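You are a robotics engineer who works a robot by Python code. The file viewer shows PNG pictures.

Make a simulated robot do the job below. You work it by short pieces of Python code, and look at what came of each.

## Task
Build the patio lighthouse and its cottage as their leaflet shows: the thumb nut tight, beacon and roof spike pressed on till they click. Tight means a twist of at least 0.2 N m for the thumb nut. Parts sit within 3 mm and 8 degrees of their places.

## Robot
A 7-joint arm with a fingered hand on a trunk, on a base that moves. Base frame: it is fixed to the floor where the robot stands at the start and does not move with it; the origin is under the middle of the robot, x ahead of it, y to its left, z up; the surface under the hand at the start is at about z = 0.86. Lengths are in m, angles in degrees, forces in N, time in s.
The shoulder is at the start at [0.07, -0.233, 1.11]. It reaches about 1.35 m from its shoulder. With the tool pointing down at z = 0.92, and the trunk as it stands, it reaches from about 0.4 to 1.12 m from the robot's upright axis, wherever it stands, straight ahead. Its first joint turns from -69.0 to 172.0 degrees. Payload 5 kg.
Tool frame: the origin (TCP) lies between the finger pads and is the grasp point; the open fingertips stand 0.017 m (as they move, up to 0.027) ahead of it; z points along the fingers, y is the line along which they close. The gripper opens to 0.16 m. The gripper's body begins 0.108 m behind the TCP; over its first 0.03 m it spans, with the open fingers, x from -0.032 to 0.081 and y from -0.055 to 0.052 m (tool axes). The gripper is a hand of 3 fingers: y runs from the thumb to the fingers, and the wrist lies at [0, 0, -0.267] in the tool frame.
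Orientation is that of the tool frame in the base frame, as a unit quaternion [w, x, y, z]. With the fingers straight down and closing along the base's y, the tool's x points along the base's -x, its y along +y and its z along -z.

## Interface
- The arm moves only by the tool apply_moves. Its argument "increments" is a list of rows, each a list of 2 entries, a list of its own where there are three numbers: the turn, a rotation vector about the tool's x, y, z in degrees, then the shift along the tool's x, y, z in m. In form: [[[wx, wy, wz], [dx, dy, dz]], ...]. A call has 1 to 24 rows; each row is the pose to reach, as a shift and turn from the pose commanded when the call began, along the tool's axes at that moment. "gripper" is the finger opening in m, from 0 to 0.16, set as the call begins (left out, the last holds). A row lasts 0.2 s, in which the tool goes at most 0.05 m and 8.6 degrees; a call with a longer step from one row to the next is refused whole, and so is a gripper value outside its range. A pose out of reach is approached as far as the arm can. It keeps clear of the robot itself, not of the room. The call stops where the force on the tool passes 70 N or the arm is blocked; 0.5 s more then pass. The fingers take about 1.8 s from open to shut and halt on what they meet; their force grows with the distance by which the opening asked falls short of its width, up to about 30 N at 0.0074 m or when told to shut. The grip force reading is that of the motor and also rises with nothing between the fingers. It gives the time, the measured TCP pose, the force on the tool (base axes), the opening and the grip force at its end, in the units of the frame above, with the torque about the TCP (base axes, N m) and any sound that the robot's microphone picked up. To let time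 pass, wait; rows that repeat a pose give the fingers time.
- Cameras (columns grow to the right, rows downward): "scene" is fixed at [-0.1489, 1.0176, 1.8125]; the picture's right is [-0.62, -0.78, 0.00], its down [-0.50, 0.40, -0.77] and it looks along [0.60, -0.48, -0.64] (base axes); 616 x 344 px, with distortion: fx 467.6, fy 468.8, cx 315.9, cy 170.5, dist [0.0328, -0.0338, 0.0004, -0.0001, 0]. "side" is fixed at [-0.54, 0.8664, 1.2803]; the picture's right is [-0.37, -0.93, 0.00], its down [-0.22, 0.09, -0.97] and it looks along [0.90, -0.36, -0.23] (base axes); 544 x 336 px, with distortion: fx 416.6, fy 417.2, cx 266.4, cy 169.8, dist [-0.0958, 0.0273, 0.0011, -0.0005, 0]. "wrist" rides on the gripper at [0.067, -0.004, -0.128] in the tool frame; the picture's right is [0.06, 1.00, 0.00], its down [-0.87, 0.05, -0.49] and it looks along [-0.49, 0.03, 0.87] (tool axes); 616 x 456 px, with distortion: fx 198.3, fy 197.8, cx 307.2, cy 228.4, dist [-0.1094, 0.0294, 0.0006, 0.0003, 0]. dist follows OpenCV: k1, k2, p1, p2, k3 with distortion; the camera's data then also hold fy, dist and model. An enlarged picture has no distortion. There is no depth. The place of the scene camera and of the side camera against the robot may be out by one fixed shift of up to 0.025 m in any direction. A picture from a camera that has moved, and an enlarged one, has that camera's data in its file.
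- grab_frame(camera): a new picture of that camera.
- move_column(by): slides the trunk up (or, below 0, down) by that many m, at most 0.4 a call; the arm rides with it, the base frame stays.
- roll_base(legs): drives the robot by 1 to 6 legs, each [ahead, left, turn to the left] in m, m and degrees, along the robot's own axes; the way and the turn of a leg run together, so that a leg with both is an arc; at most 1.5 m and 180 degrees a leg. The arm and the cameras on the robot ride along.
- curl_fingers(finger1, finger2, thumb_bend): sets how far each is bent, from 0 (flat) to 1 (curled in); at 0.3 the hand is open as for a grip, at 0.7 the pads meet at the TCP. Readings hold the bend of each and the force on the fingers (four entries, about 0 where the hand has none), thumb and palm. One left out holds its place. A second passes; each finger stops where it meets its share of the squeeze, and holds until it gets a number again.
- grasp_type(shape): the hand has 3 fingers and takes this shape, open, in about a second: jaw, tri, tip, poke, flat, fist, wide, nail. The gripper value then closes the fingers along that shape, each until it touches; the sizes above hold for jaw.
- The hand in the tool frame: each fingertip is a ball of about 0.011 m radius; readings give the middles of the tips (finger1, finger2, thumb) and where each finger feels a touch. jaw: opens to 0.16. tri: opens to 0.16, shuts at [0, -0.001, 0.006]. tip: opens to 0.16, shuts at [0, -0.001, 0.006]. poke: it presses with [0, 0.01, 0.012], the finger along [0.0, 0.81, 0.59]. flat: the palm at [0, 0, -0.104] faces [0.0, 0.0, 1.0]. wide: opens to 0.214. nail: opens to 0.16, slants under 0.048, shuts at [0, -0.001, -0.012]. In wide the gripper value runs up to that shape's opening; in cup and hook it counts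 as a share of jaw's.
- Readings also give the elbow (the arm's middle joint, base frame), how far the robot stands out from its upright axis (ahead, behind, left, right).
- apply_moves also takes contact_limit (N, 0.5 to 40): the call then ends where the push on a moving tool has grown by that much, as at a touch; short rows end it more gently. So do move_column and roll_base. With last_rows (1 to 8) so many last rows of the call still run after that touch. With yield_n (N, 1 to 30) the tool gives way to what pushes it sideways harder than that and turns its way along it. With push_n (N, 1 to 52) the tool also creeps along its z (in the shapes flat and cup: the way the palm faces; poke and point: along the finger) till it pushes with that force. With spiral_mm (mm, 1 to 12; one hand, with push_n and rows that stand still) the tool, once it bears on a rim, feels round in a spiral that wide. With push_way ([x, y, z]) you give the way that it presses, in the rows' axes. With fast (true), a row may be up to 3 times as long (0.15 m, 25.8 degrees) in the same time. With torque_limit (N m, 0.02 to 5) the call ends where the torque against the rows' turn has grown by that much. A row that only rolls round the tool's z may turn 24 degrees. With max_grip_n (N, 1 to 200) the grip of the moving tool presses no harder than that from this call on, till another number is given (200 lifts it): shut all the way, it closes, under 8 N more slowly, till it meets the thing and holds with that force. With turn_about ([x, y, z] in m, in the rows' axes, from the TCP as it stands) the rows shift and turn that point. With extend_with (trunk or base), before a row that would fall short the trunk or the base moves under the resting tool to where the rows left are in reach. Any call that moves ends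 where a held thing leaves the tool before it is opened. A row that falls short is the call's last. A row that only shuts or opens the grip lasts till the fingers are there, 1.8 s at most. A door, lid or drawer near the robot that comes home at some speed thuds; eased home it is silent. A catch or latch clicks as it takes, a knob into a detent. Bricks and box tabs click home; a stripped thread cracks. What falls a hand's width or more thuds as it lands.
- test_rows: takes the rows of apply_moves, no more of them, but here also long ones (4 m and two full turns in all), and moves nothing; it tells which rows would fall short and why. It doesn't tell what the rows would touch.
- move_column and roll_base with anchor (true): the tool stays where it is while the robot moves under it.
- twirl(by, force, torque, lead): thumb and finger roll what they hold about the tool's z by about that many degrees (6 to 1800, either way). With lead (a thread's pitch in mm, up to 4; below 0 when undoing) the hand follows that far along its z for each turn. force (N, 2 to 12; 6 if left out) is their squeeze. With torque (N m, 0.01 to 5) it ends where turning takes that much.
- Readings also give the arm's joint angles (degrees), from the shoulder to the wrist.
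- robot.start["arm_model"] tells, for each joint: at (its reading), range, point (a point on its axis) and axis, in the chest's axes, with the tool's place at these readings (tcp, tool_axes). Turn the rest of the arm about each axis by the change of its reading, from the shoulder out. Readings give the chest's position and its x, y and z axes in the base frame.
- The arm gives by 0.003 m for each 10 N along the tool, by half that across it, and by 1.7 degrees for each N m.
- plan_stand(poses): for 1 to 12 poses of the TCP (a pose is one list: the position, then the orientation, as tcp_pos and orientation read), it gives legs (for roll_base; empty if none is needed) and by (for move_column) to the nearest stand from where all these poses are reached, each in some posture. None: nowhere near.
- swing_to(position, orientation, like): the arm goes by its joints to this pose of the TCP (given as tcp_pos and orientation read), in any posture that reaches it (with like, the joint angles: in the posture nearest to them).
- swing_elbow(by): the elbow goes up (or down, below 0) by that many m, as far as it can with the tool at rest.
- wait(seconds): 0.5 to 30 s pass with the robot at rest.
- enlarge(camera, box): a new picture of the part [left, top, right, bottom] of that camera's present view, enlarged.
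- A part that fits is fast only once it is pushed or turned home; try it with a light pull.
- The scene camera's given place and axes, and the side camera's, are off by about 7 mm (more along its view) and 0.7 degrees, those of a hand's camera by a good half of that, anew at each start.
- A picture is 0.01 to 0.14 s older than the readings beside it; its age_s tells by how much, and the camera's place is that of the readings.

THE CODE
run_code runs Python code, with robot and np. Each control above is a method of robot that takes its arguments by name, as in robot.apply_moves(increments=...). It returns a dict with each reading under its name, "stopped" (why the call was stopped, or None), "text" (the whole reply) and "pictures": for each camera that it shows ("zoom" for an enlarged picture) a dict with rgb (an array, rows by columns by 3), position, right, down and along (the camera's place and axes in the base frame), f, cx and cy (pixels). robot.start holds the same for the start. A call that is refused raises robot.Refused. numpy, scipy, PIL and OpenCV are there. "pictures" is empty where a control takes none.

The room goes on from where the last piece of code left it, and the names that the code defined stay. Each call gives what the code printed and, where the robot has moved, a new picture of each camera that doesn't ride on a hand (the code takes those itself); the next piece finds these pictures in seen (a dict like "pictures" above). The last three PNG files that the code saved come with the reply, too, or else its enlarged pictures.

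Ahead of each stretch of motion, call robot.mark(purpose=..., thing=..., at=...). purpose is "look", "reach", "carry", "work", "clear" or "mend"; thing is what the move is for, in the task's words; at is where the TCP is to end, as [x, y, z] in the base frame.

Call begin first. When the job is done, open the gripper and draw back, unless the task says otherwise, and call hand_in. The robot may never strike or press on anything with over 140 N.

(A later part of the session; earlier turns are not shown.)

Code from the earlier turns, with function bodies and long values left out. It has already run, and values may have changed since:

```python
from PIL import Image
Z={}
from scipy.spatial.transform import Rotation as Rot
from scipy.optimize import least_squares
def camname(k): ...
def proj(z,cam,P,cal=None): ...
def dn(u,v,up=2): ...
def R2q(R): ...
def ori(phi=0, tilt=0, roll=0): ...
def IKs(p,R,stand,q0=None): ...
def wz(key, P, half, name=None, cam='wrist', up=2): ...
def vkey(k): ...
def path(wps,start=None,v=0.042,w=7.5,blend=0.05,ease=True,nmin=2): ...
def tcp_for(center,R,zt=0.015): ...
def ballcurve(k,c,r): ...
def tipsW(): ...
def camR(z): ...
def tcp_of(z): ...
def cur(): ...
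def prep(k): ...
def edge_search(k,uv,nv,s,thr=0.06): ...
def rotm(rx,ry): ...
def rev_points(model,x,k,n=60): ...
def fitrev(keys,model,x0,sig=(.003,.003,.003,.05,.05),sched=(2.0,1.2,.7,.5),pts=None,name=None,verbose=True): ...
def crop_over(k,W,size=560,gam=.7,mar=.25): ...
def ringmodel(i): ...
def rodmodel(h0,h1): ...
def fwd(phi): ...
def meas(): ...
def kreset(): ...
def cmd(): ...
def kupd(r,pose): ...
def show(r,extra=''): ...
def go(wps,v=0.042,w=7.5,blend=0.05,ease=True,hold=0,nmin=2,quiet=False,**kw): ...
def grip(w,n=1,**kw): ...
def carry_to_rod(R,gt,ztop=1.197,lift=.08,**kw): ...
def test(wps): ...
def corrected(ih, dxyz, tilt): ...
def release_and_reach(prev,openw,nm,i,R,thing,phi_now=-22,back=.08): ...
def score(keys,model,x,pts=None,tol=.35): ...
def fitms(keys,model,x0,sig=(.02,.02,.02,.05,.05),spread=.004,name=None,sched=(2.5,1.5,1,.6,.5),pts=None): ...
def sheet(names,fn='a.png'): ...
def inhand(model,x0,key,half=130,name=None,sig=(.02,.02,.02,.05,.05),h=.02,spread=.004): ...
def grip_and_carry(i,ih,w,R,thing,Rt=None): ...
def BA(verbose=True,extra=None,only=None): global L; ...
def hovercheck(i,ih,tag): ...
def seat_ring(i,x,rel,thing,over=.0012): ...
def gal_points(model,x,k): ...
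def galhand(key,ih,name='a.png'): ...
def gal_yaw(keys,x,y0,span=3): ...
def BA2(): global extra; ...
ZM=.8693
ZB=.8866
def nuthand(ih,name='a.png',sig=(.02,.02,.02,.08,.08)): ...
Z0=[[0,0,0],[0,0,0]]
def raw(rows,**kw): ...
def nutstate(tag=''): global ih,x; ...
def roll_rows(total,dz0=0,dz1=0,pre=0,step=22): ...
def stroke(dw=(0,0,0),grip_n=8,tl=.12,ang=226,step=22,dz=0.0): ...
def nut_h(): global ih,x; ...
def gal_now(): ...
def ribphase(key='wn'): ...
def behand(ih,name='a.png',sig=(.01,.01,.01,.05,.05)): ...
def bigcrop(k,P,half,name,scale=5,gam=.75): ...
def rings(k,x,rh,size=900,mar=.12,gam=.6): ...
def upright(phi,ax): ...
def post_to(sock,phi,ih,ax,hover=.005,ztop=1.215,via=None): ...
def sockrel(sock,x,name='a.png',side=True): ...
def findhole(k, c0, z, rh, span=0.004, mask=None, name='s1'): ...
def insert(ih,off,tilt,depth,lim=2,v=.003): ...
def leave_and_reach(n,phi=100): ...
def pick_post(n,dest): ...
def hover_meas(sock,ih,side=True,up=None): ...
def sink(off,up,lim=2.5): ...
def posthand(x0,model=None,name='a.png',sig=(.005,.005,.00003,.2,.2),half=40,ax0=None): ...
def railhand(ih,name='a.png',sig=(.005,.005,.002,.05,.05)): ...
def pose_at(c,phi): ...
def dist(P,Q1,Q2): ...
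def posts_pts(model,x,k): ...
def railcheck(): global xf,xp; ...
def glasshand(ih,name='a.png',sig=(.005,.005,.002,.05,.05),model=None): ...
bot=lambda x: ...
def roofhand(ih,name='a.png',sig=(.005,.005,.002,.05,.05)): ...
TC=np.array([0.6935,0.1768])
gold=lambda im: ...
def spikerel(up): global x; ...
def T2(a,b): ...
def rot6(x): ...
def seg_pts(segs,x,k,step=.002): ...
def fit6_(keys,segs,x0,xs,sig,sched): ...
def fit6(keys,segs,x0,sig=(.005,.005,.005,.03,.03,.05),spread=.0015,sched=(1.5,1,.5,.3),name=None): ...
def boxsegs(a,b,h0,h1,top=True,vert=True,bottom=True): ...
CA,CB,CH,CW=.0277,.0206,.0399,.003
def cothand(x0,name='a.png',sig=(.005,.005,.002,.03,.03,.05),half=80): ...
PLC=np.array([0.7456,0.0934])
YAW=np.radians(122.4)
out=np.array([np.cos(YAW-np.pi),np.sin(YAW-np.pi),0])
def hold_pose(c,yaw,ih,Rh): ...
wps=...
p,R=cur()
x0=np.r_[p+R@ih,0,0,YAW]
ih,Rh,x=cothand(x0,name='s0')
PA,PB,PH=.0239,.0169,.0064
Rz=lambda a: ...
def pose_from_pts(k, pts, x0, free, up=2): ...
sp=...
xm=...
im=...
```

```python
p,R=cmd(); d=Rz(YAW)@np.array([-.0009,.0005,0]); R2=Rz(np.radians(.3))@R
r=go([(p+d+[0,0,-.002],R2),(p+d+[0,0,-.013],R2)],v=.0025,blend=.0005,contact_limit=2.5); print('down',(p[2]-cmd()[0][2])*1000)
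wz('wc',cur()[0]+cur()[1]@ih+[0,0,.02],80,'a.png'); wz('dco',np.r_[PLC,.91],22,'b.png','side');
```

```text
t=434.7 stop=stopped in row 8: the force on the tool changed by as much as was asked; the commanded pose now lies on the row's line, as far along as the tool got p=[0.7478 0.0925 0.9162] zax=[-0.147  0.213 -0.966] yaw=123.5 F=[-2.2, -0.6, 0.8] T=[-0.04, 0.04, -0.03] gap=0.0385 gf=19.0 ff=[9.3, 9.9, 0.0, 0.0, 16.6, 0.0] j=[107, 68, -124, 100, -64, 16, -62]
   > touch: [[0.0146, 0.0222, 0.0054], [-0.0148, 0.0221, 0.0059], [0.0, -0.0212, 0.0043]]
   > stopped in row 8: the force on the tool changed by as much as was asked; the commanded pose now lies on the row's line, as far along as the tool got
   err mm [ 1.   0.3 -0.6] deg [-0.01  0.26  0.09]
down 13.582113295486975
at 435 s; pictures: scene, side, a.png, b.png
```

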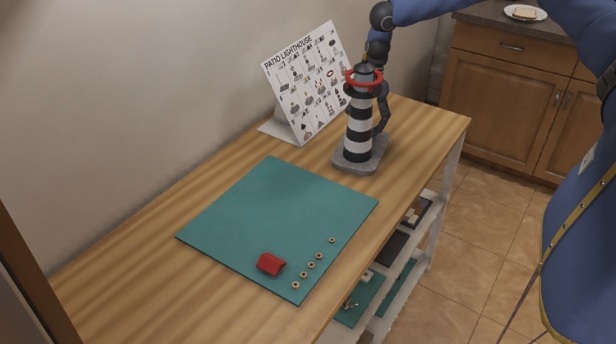

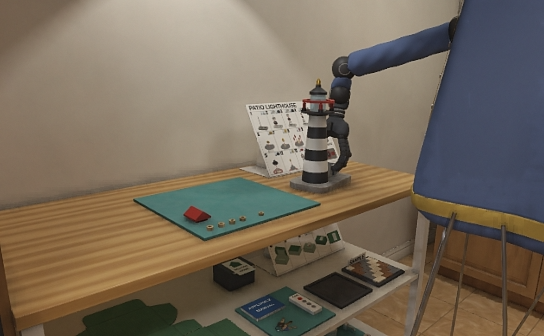

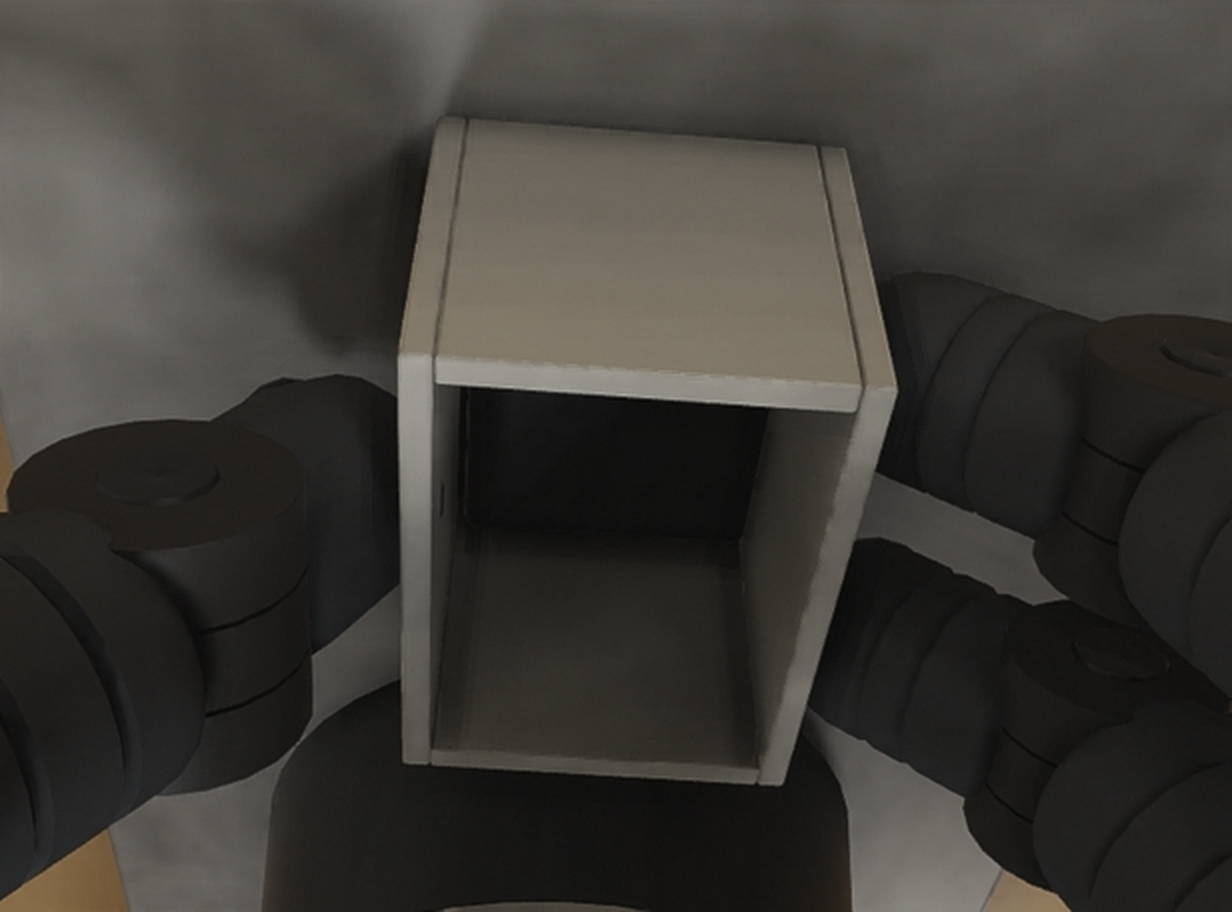

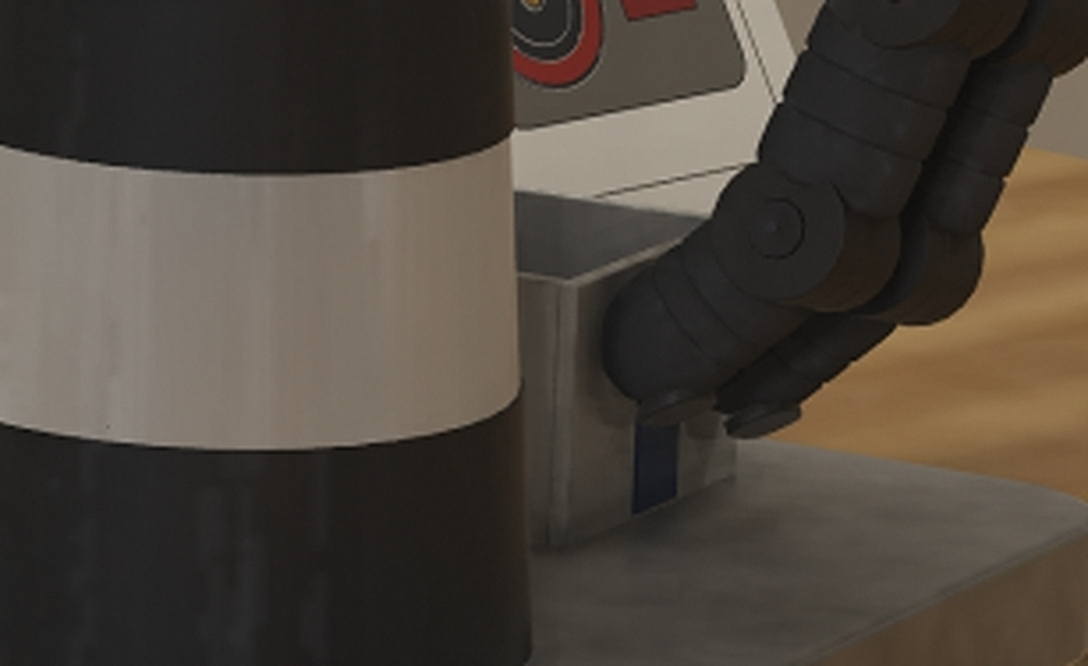

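```python
p,R=cur(); ih2,Rh2,x=cothand(np.r_[p+R@ih,0,0,YAW],name=None); XC=x.copy(); XC[:3]-=cur()[0]-cmd()[0]; print(XC[:3],np.degrees(XC[5]))
RA,RB=.0294,.0248; RE0,RE1,RH_=.0074,.0118,.0305
sl=np.arctan2(RH_-RE1,RB); RR=[((-RA,0,RH_),(RA,0,RH_),None,'sd')]
for s in (1,-1):
    ns=(0,s*np.sin(sl),np.cos(sl)); RR+=[((-RA,s*RB,RE1),(RA,s*RB,RE1),[ns,(0,s,0)]),((-RA,s*RB,RE0),(RA,s*RB,RE0),[(0,s,0)]),((s*RA,-RB,RE0),(s*RA,RB,RE0),[(s,0,0)])]
    for q in (1,-1): RR+=[((q*RA,s*RB,RE1),(q*RA,0,RH_),[ns,(q,0,0)])]
xr=fit6(['drr','srr'],RR,[0.4945,0.6425,ZM,0,0,np.radians(199.4)],name='a.png')
p,R=cmd(); robot.mark(purpose='clear',thing='cottage walls',at=[float(a) for a in p+[0,0,.045]+out*.03])
grip(.058)
Rr=ori(np.degrees(xr[5])); WR=np.array([-.005,.0003,.0185]); t=xr[:3]+[.0025,-.001,0]-Rr@WR
robot.mark(purpose='reach',thing='cottage roof',at=[float(a) for a in t]); p,R=cmd()
wps=[(p+[0,0,.045]+out*.02,R),(np.r_[p[:2],0.985]+out*.06,R),(np.array([0.65,-0.045,0.99]),ori(128,12)),(np.array([0.49,0.17,0.99]),ori(150,5)),(t+[0,0,.10],Rr),(t+[0,0,.035],Rr)]
test(wps); ps=path(wps,start=cmd(),blend=.07); print(len(ps),[round(np.linalg.norm(q[:2]-TC),3) for q,_ in ps])
```

```text
fit ['wc'] [0.7478 0.0915 0.8848] tilt [-0.2  0.2] yaw 122.5 score 0.85
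cottage bottom in tool [0.008  0.0005 0.03  ]
[0.7472 0.0921 0.8852] 122.5304045642196
fit ['drr', 'srr'] [0.4945 0.6424 0.8694] tilt [-0.  -0.7] yaw 199.8 score 0.84
t=436.2 stop=None p=[0.7482 0.0922 0.9161] zax=[-0.146  0.214 -0.966] yaw=123.6 F=[-0.61, -0.62, 0.77] T=[0.02, -0.02, -0.03] gap=0.0579 gf=0.0 ff=[0.0, 0.0, 0.0, 0.1, 0.0, 0.0] j=[107, 68, -124, 100, -64, 16, -62]
every row is in reach
fingertips at the last pose, as now bent (base frame): [[0.529, 0.613, 0.918], [0.5, 0.603, 0.917], [0.488, 0.682, 0.919]]
28 [np.float64(0.105), np.float64(0.118), np.float64(0.147), np.float64(0.163), np.float64(0.175), np.float64(0.193), np.float64(0.202), np.float64(0.199), np.float64(0.185), np.float64(0.172), np.float64(0.167), np.float64(0.173), np.float64(0.184), np.float64(0.195), np.float64(0.206), np.float64(0.218), np.float64(0.236), np.float64(0.259), np.float64(0.286), np.float64(0.316), np.float64(0.348), np.float64(0.382), np.float64(0.417), np.float64(0.453), np.float64(0.488), np.float64(0.504), np.float64(0.505), np.float64(0.505)]
at 436 s; pictures: scene, side, a.png
```

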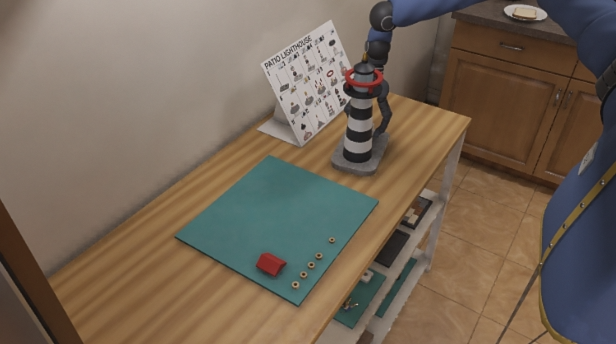

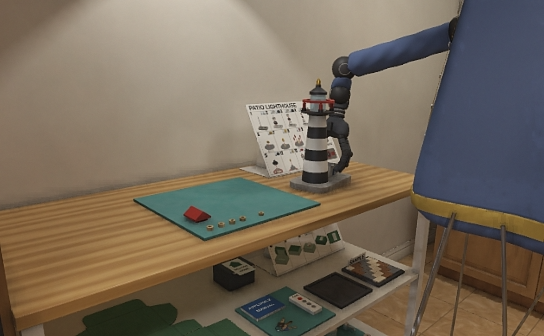

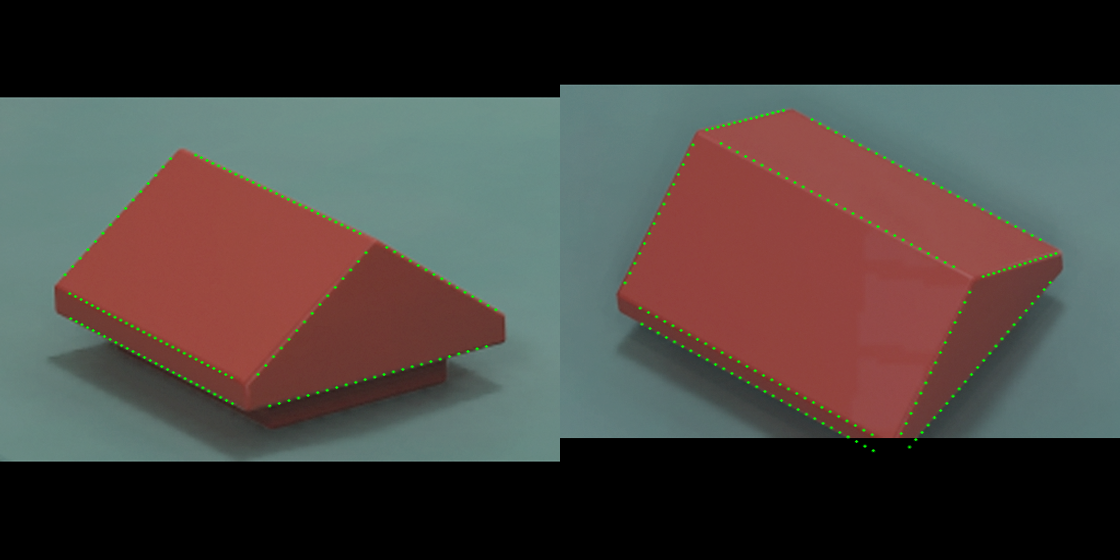

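```python
wps=[(p+[0,0,.045]+out*.02,R),(np.r_[p[:2],0.985]+out*.055,R),(np.array([0.65,-0.04,0.99]),ori(128,12)),(np.array([0.49,0.165,0.99]),ori(150,5)),(t+[0,0,.07],Rr),(t+[0,0,.035],Rr)]
print(len(path(wps,start=cmd(),v=.0495,blend=.07)))
r=go(wps,v=.0495,blend=.07)
def redhand(x0,name='a.png',sig=(.005,.005,.002,.03,.03,.05),half=75):
    p,R=cur(); wz('wrr',x0[:3]+[0,0,.015],half,None); x=fit6(['wrr'],RR,x0,sig=sig,name=name); ih=R.T@(x[:3]-p); Rh=R.T@rot6(x)
    print('roof bottom in tool',ih); return ih,Rh,x
ih,Rh,x=redhand(np.r_[xr[:3]+[.0025,-.001,0],0,0,xr[5]],sig=(.005,.005,.001,.002,.002,.05))
wz('dco',np.r_[PLC,.91],26,'b.png','side');
```

```text
23
t=441.3 stop=None p=[0.5025 0.6424 0.9245] zax=[ 0.004 -0.001 -1.   ] yaw=-160.3 F=[0.5, 0.4, 0.7] T=[-0.05, -0.05, 0.0] gap=0.058 gf=0.0 ff=[0.0, 0.0, 0.0, 0.1, 0.1, 0.0] j=[102, 9, -117, 94, -65, 10, -85]
   err mm [ 0.7 -0.8  1.2] deg [-0.02 -0.1  -0.04]
fit ['wrr'] [0.4984 0.6421 0.8719] tilt [ 0. -0.] yaw 199.3 score 0.87
roof bottom in tool [-0.0048 -0.0023  0.0536]
at 441 s; pictures: scene, side, a.png, b.png
```

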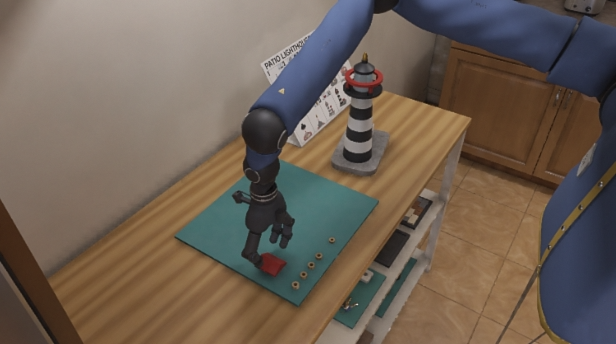

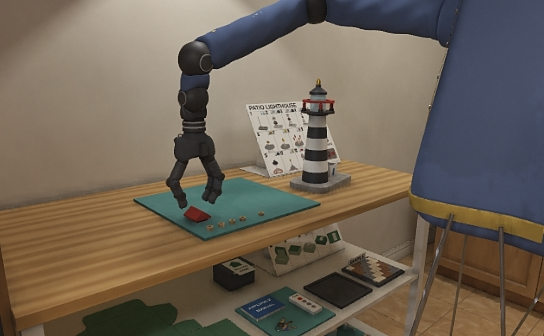

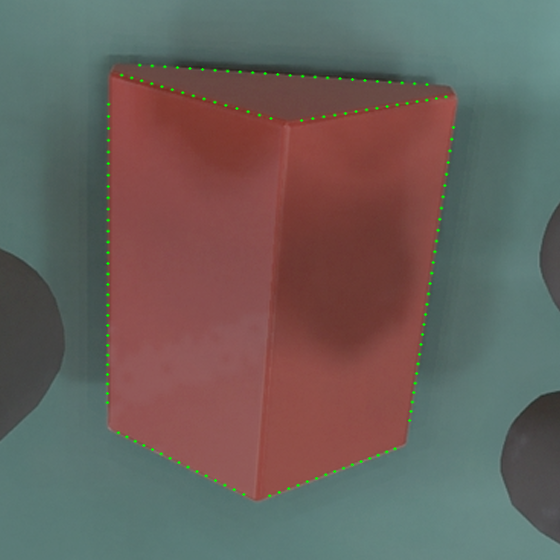

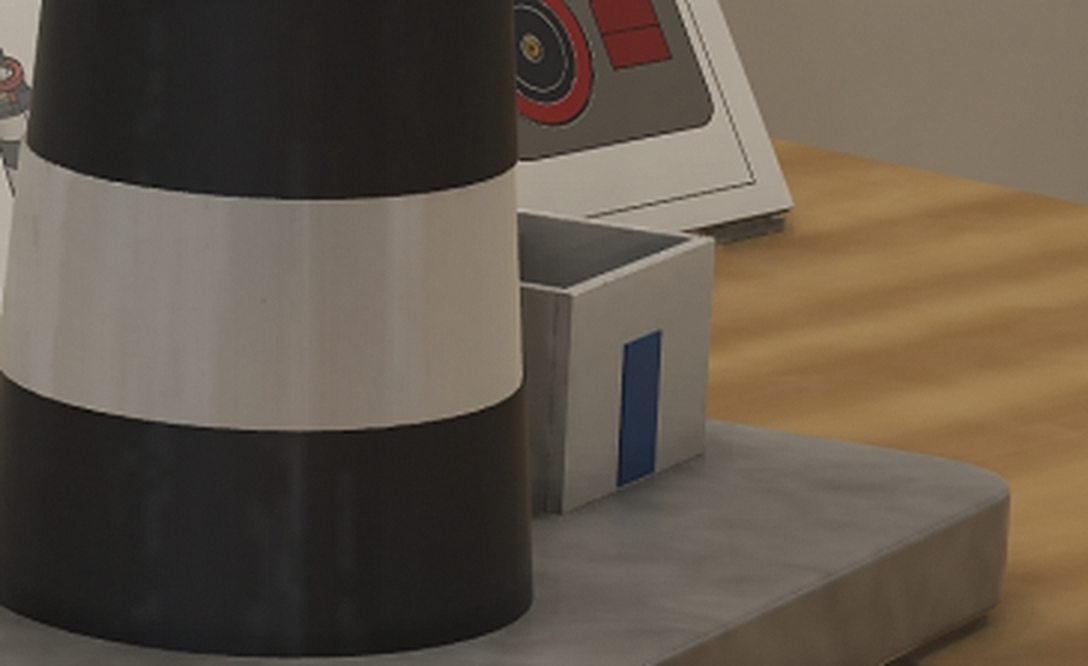

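```python
pc,Rc=cmd(); R2=ori(199.4,0,.5); pg=pc+Rc@(ih+[-.0004,0,.001])-R2@WR
r=go([(np.r_[pg[:2],pg[2]+.015],R2),(pg+[0,0,.002],R2)],v=.011,blend=.005,gripper=.054)
r=go([(pg+[0,0,-.003],R2)],v=.002,contact_limit=4,ease=False)
ih,Rh,x=redhand(x,name=None,sig=(.005,.005,.002,.002,.002,.05))
r=raw([Z0]*3,push_n=8); print(r['fingertips'])
wz('drr',x[:3]+[0,0,.015],18,'b.png','side');
```

```text
t=442.9 stop=None p=[0.5012 0.6462 0.8891] zax=[ 0.005 -0.007 -1.   ] yaw=-160.8 F=[0.2, 1.3, 0.3] T=[0.01, -0.03, 0.02] gap=0.0545 gf=0.1 ff=[0.0, 0.0, 0.1, 0.0, 0.0, 0.0] j=[100, 8, -118, 92, -63, 8, -84]
   err mm [-0.   0.5 -0.4] deg [ 0.03 -0.05 -0.06]
t=444.0 stop=stopped in row 3: the force on the tool changed by as much as was asked; the commanded pose now lies on the row's line, as far along as the tool got p=[0.5018 0.6447 0.8868] zax=[ 0.004 -0.004 -1.   ] yaw=-160.8 F=[-1.0, -0.7, 1.2] T=[0.0, 0.01, -0.02] gap=0.0546 gf=0.1 ff=[0.0, 0.1, 0.0, 0.0, 1.0, 0.0] j=[100, 8, -118, 92, -63, 8, -84]
   > touch: [-, -, [-0.0041, -0.0442, 0.0179]]
   > stopped in row 3: the force on the tool changed by as much as was asked; the commanded pose now lies on the row's line, as far along as the tool got
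   err mm [ 0.5 -0.4  1.8] deg [ 0.25 -0.09 -0.23]
fit ['wrr'] [0.499  0.6412 0.8695] tilt [0. 0.] yaw 199.2 score 0.96
roof bottom in tool [-0.0047  0.0015  0.0174]
t=445.0 stop=None p=[0.5017 0.6451 0.8865] zax=[ 0.004 -0.003 -1.   ] yaw=-160.8 F=[-0.26, -0.34, 6.09] T=[0.01, 0.07, 0.03] gap=0.0549 gf=0.1 ff=[0.0, 3.5, 0.0, 0.0, 4.0, 0.0] j=[100, 8, -118, 92, -63, 8, -85]
   > touch: [-, [-0.017, 0.0369, 0.0186], [-0.0019, -0.0432, 0.0175]]
[[0.0142, 0.0383, 0.0067], [-0.015, 0.0373, 0.006], [-0.0003, -0.0388, 0.0053]]
at 445 s; pictures: scene, side, b.png
```

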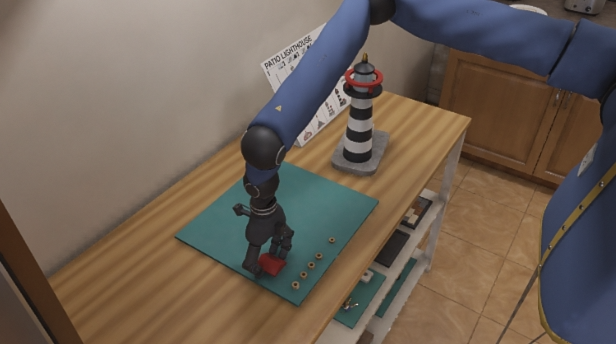

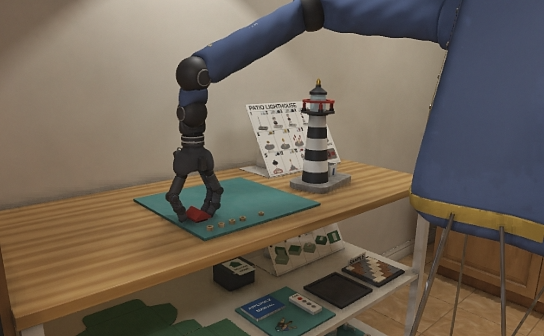

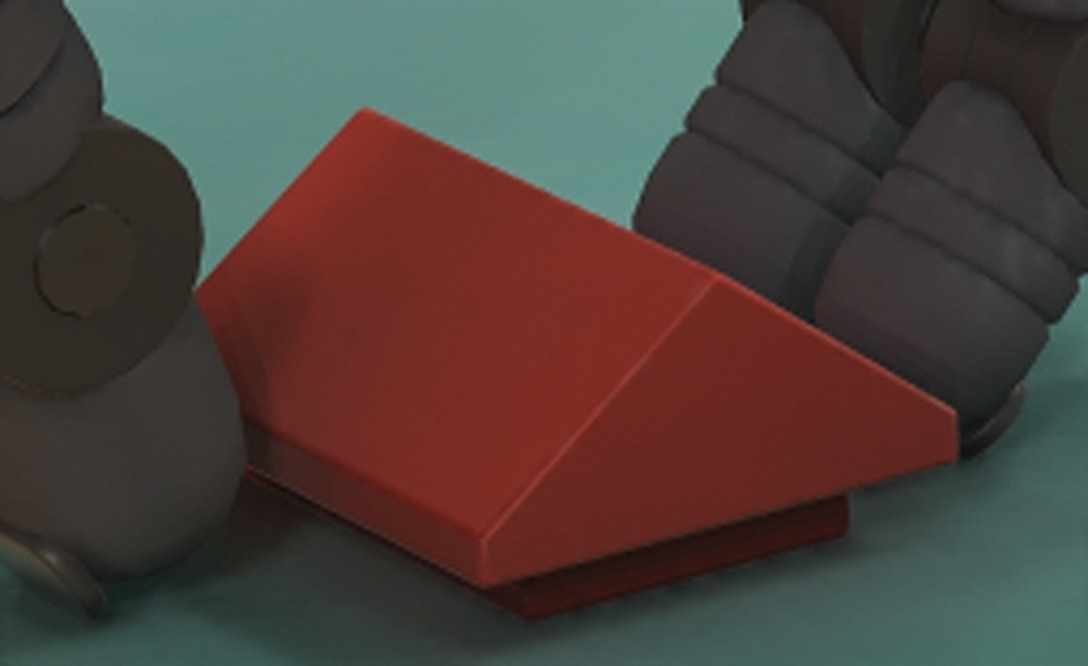

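```python
r=raw([Z0]*3,gripper=0.0445,push_n=8); print(r['fingertips'])
ih,Rh,x=redhand(x,name=None)
p,R=cmd(); robot.mark(purpose='carry',thing='cottage roof',at=[float(XC[0]+.003),float(XC[1]-.004),0.937])
r=go([(p+[0,0,.022],R)],v=.007); print(r['fingertips'])
p,R=cur(); ih,Rh,x=redhand(np.r_[p+R@ih,x[3:]])
wz('drr',x[:3]+[0,0,.015],18,'b.png','side');
```

```text
t=446.1 stop=None p=[0.5008 0.6459 0.887 ] zax=[ 0.004 -0.005 -1.   ] yaw=-160.7 F=[-0.39, -0.54, 7.2] T=[0.01, 0.09, 0.04] gap=0.0466 gf=15.3 ff=[9.7, 12.5, 0.0, 0.1, 22.6, 0.1] j=[100, 8, -118, 92, -63, 8, -85]
   > touch: [[0.0151, 0.0249, 0.0069], [-0.0161, 0.0263, 0.0091], [-0.0005, -0.027, 0.008]]
[[0.0159, 0.033, 0.0063], [-0.0154, 0.034, 0.0059], [-0.0001, -0.0331, 0.0044]]
fit ['wrr'] [0.4976 0.6433 0.8707] tilt [ 0.9 -0. ] yaw 200.6 score 0.82
roof bottom in tool [-0.005   0.0005  0.0161]
t=447.8 stop=None p=[0.5013 0.6456 0.9065] zax=[ 0.005 -0.005 -1.   ] yaw=-160.8 F=[-0.2, 0.3, 0.9] T=[-0.01, -0.02, 0.01] gap=0.046 gf=7.0 ff=[3.5, 3.4, 0.0, 0.1, 6.8, 0.1] j=[101, 8, -117, 93, -64, 9, -84]
   > touch: [[0.0148, 0.0242, 0.006], [-0.0152, 0.0245, 0.0069], [0.0005, -0.0257, 0.0066]]
   err mm [ 0.2 -0.2 -1.3] deg [-0.01 -0.03 -0.02]
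[[0.0159, 0.033, 0.0063], [-0.0162, 0.0323, 0.0055], [0.0, -0.0349, 0.0047]]
fit ['wrr'] [0.4975 0.6431 0.889 ] tilt [-0.2 -1.3] yaw 201.2 score 0.85
roof bottom in tool [-0.0049 -0.0003  0.0173]
at 448 s; pictures: scene, side, a.png, b.png
```

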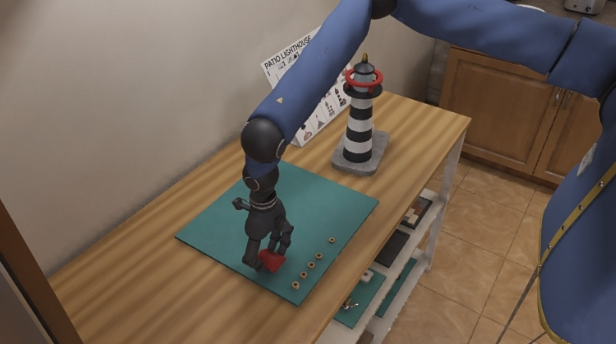

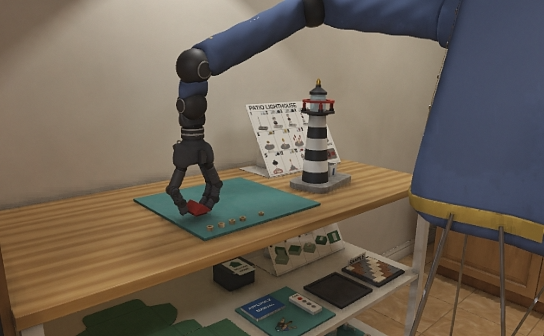

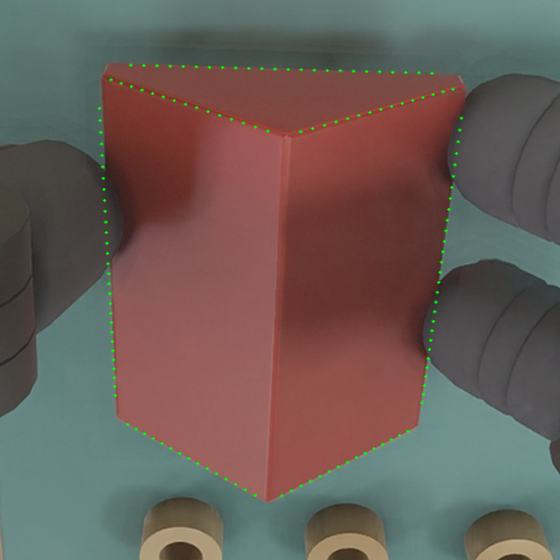

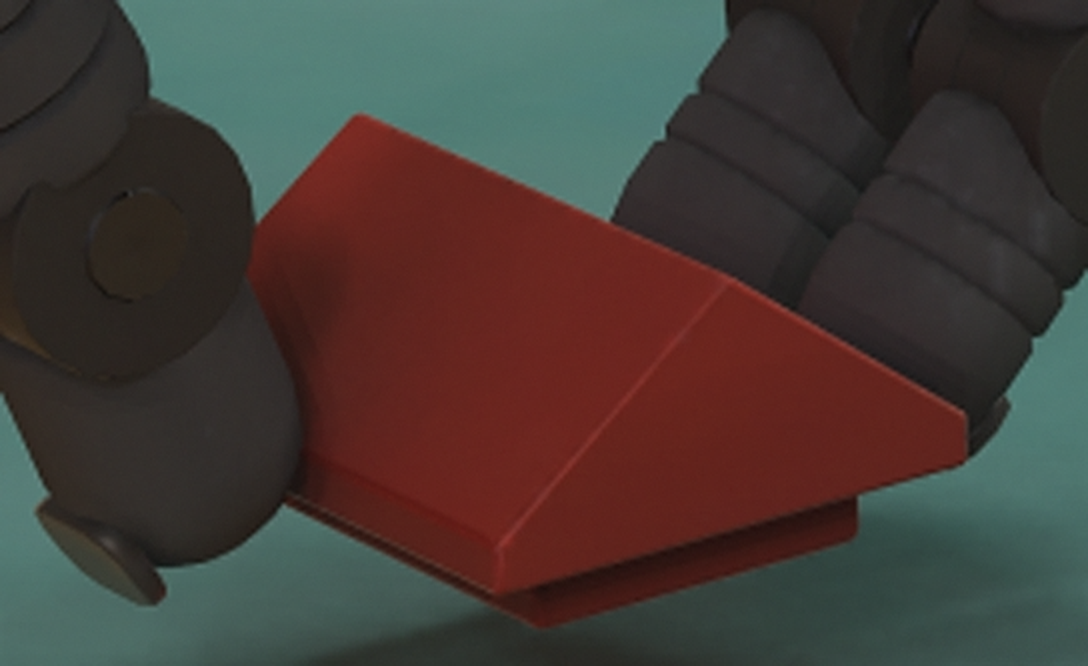

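```python
old=Z['wrr']['rgb'].copy(); oldd=Z['drr']['rgb'].copy(); ih0=ih.copy(); x0_=x.copy()
r=robot.wait(seconds=1.5); show(r); print(r['fingertips'])
ih,Rh,x=redhand(x,name='a.png'); print((ih-ih0)*1000,np.degrees(x[3:]-x0_[3:]))
wz('drr',x0_[:3]+[0,0,.015],18,'b.png','side');
```

```text
t=449.3 stop=None p=[0.5012 0.6456 0.9063] zax=[ 0.005 -0.006 -1.   ] yaw=-160.8 F=[0.01, -0.11, -0.26] T=[-0.03, -0.01, 0.0] gap=0.0464 gf=7.9 ff=[3.6, 3.4, 0.0, 0.0, 6.9, 0.0] j=[101, 8, -117, 93, -64, 9, -84]
   > touch: [[0.0146, 0.0245, 0.0065], [-0.0154, 0.0253, 0.0071], [-0.0003, -0.0257, 0.0073]]
[[0.0159, 0.033, 0.0063], [-0.0162, 0.0323, 0.0055], [0.0, -0.0349, 0.0047]]
fit ['wrr'] [0.4972 0.6429 0.8883] tilt [-0.1 -0.7] yaw 200.9 score 0.87
roof bottom in tool [-0.0052 -0.0002  0.0176]
[-0.2826  0.1169  0.3362] [ 0.0844  0.6225 -0.3312]
at 449 s; pictures: scene, side, a.png, b.png
```

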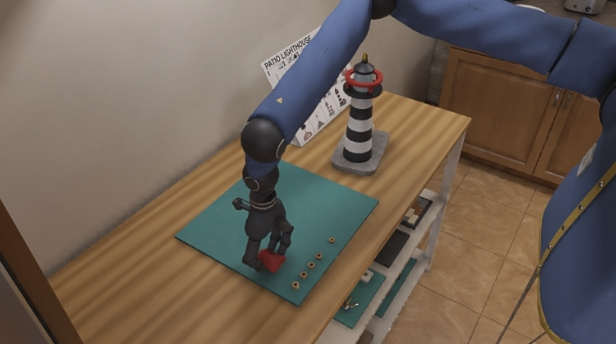

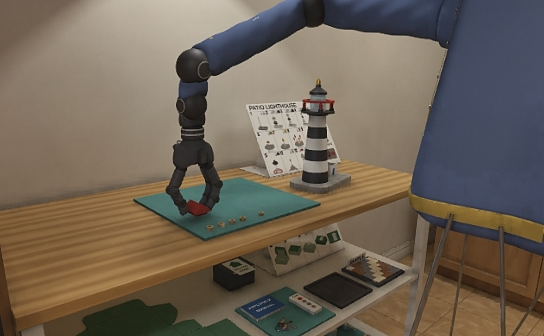

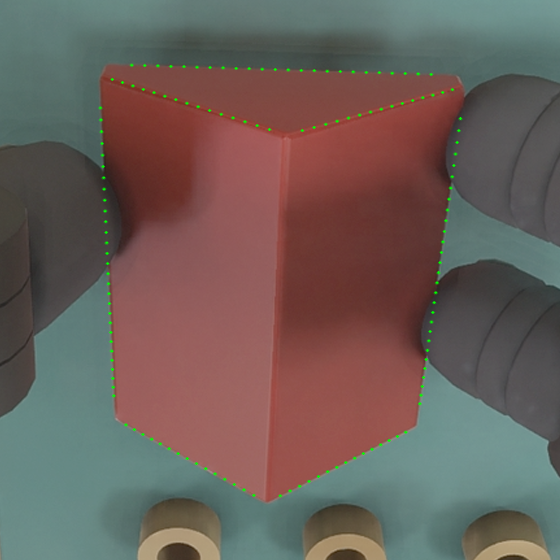

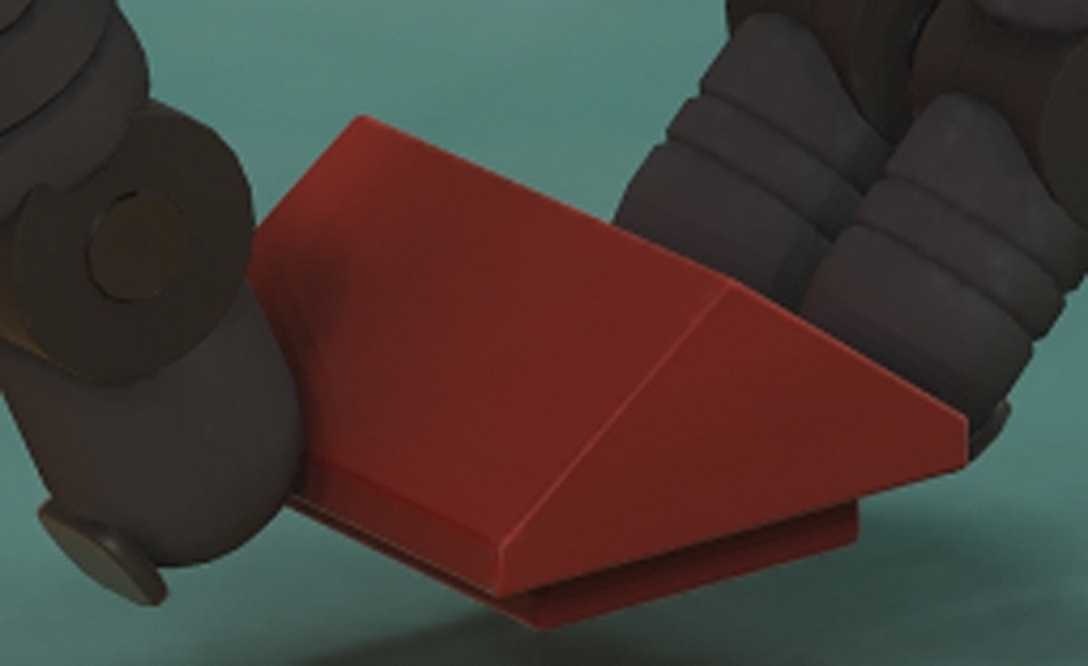

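```python
print(cur()); print(ih,Rh,x,XC,PLC,YAW if 'YAW' in globals() else None,out)
```

```text
(array([0.502 , 0.6445, 0.906 ]), array([[ 0.944 ,  0.33  ,  0.0057],
       [ 0.33  , -0.9439, -0.0059],
       [ 0.0035,  0.0075, -1.    ]]))
[-0.0052 -0.0002  0.0176] [[-0.9996  0.028  -0.007 ]
 [ 0.028   0.9996  0.0019]
 [ 0.007   0.0017 -1.    ]] [ 0.4972  0.6429  0.8883 -0.0018 -0.0117  3.506 ] [ 0.7472  0.0921  0.8852 -0.003   0.0036  2.1386] [0.7456 0.0934] 2.1362830044410597 [ 0.5358 -0.8443  0.    ]
at 449 s; pictures: none, as the robot has not moved
```

```python
a=robot.grab_frame(camera='scene')['pictures']['scene']; b=robot.grab_frame(camera='side')['pictures']['side']
Image.fromarray(a['rgb']).resize((1232,688),Image.LANCZOS).save('a.png')
Image.fromarray(b['rgb']).resize((1088,672),Image.LANCZOS).save('b.png')
c0=x[:3]
D=np.radians
W=[(c0+[0,-.005,.03],200),((0.49,0.45,0.955),190),((0.50,0.17,0.96),160),((0.65,-0.04,0.96),130),(np.r_[PLC+out[:2]*.05,.955],122.4),(np.r_[PLC,.945],122.4)]
wps=[hold_pose(c,D(y),ih,Rh) for c,y in W]
for p,R in wps: print(p.round(4))
test(wps)
```

```text
[0.5022 0.6394 0.936 ]
[0.4952 0.4506 0.9726]
[0.5048 0.1679 0.9776]
[ 0.6532 -0.0442  0.9776]
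[0.775  0.0466 0.9726]
[0.7482 0.0888 0.9626]
every row is in reach
fingertips at the last pose, as now bent (base frame): [[0.727, 0.061, 0.956], [0.712, 0.087, 0.956], [0.778, 0.109, 0.957]]
at 449 s; pictures: scene, side, a.png, b.png
```

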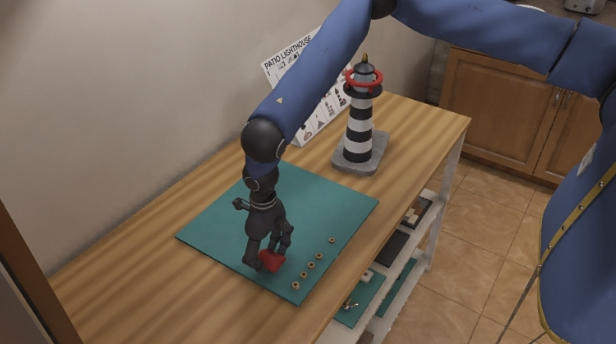

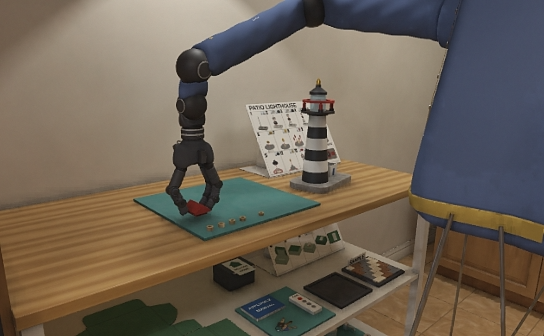

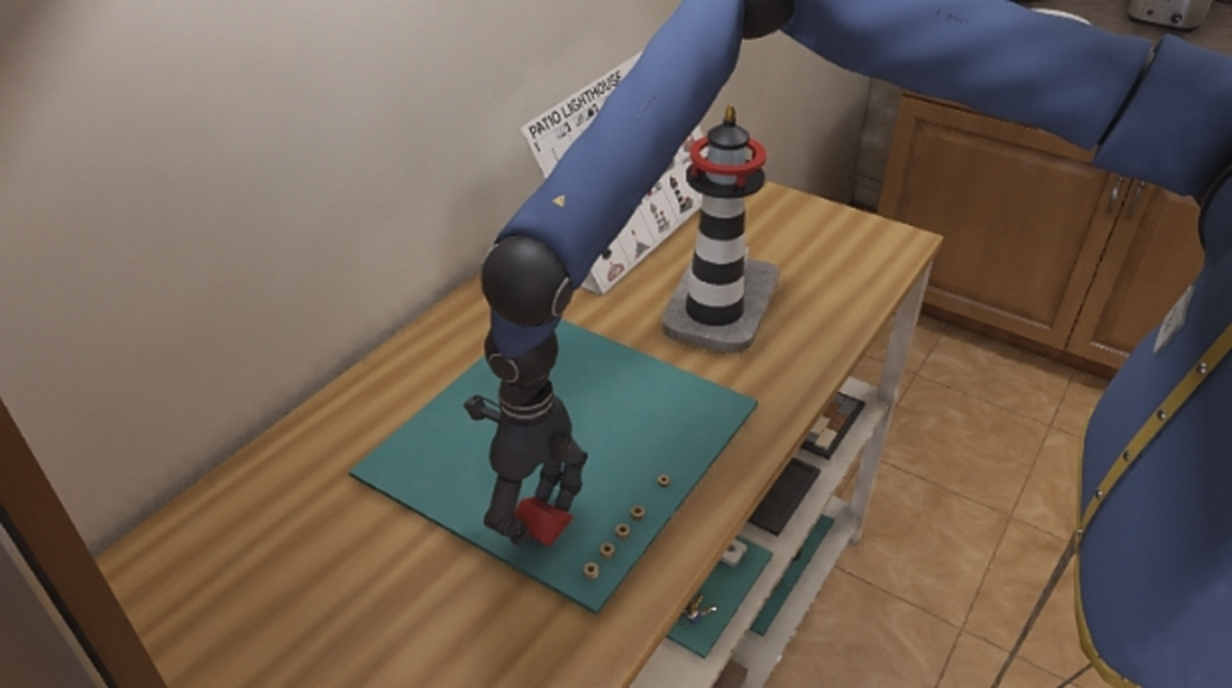

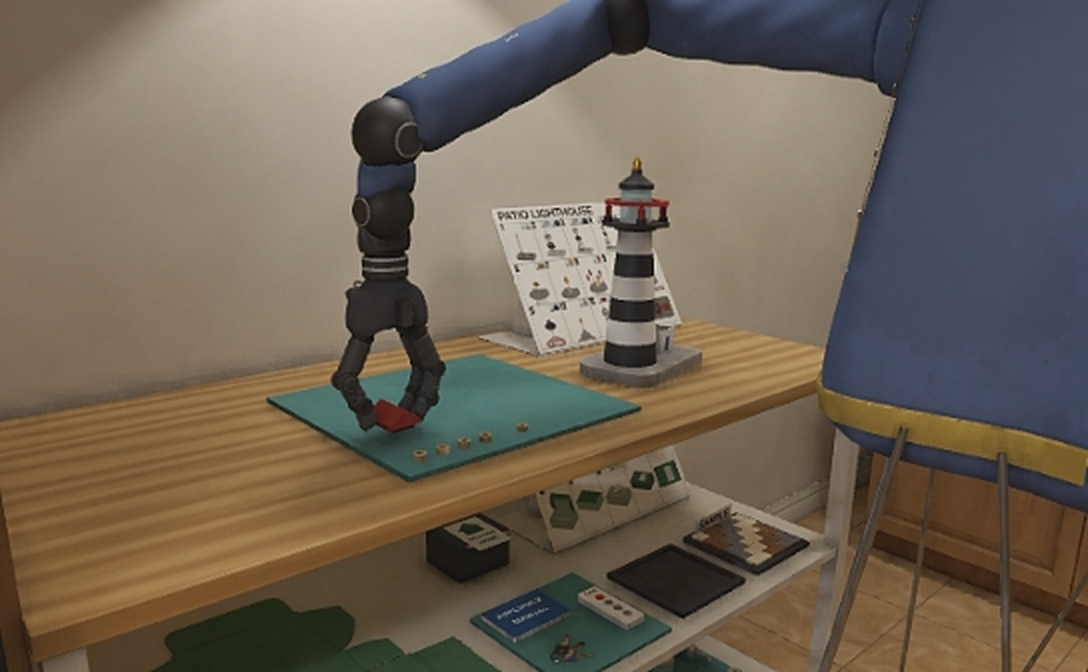

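```python
Z['sfull']=a
def bp(g,u,v,h):
    d=np.array(g['along'])+np.array(g['right'])*(u-g['cx'])/g['f']+np.array(g['down'])*(v-g['cy'])/g['f']
    p=np.array(g['position']); return p+d*(h-p[2])/d[2]
E=[bp(a,u/2,v/2,.864) for u,v in [(940,238),(633,680),(770,185)]]
print(np.round(E,3))
e=(E[1]-E[0])[:2]; e/=np.linalg.norm(e); n=np.array([e[1],-e[0]])
print(e,n)
TCc=np.array([.692,.177])
for q in [TCc,PLC,(.49,.45),(.5,.17),(.53,.17),(.58,.05),(.65,-.04),(.66,0.0),(.775,.0466)]:
    print(q,'inside edge',round((np.array(q)-E[0][:2])@n,3),'along',round((np.array(q)-E[0][:2])@e,3),'to tower',round(np.linalg.norm(np.array(q)-TCc),3))
```

```text
[[ 0.626 -0.325  0.864]
 [ 0.287  0.668  0.864]
 [ 0.957 -0.217  0.864]]
[-0.3235  0.9462] [0.9462 0.3235]
[0.692 0.177] inside edge 0.225 along 0.454 to tower 0.0
[0.7456 0.0934] inside edge 0.248 along 0.357 to tower 0.099
(0.49, 0.45) inside edge 0.122 along 0.777 to tower 0.34
(0.5, 0.17) inside edge 0.041 along 0.509 to tower 0.192
(0.53, 0.17) inside edge 0.069 along 0.499 to tower 0.162
(0.58, 0.05) inside edge 0.078 along 0.37 to tower 0.169
(0.65, -0.04) inside edge 0.115 along 0.262 to tower 0.221
(0.66, 0.0) inside edge 0.137 along 0.297 to tower 0.18
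(0.775, 0.0466) inside edge 0.261 along 0.303 to tower 0.155
at 449 s; pictures: none, as the robot has not moved
```

```python
W=[(c0+[0,-.004,.035],200),((0.495,0.45,0.945),190),((0.505,0.17,0.95),160),((0.65,-0.035,0.95),130),(np.r_[PLC+out[:2]*.05,.95],122.4),(np.r_[PLC+out[:2]*.012,.945],122.4)]
wps=[hold_pose(c,D(y),ih,Rh) for c,y in W]
robot.mark(purpose='carry',thing='cottage roof',at=[float(v) for v in hold_pose(np.r_[PLC,.919],D(122.4),ih,Rh)[0]])
r=go(wps,v=.034,w=6)
p,R=cur(); x0=np.r_[p+R@ih,0,0,D(122.4)]
ih2,Rh2,x=redhand(x0,'a.png')
wz('dco',np.r_[PLC,.935],26,'b.png','side')
g=robot.grab_frame(camera='wrist')['pictures']['wrist']; Image.fromarray(g['rgb']).resize((1232,912),Image.LANCZOS).save('c.png')
```

```text
t=456.9 stop=None p=[0.7546 0.0804 0.9614] zax=[-0.003  0.003 -1.   ] yaw=120.8 F=[0.3, 0.4, -0.5] T=[0.01, 0.01, 0.01] gap=0.0464 gf=7.3 ff=[3.5, 3.4, 0.1, 0.0, 6.6, 0.0] j=[114, 65, -126, 105, -73, 6, -52]
   > touch: [[0.0145, 0.0245, 0.0059], [-0.015, 0.025, 0.0072], [-0.0002, -0.0258, 0.0075]]
   err mm [ 0.   1.2 -0.9] deg [-0.05 -0.04  0.  ]
fit ['wrr'] [0.7531 0.0845 0.943 ] tilt [-0.2 -0.3] yaw 122.3 score 0.94
roof bottom in tool [-0.0049 -0.0002  0.0178]
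at 457 s; pictures: scene, side, a.png, b.png, c.png
```

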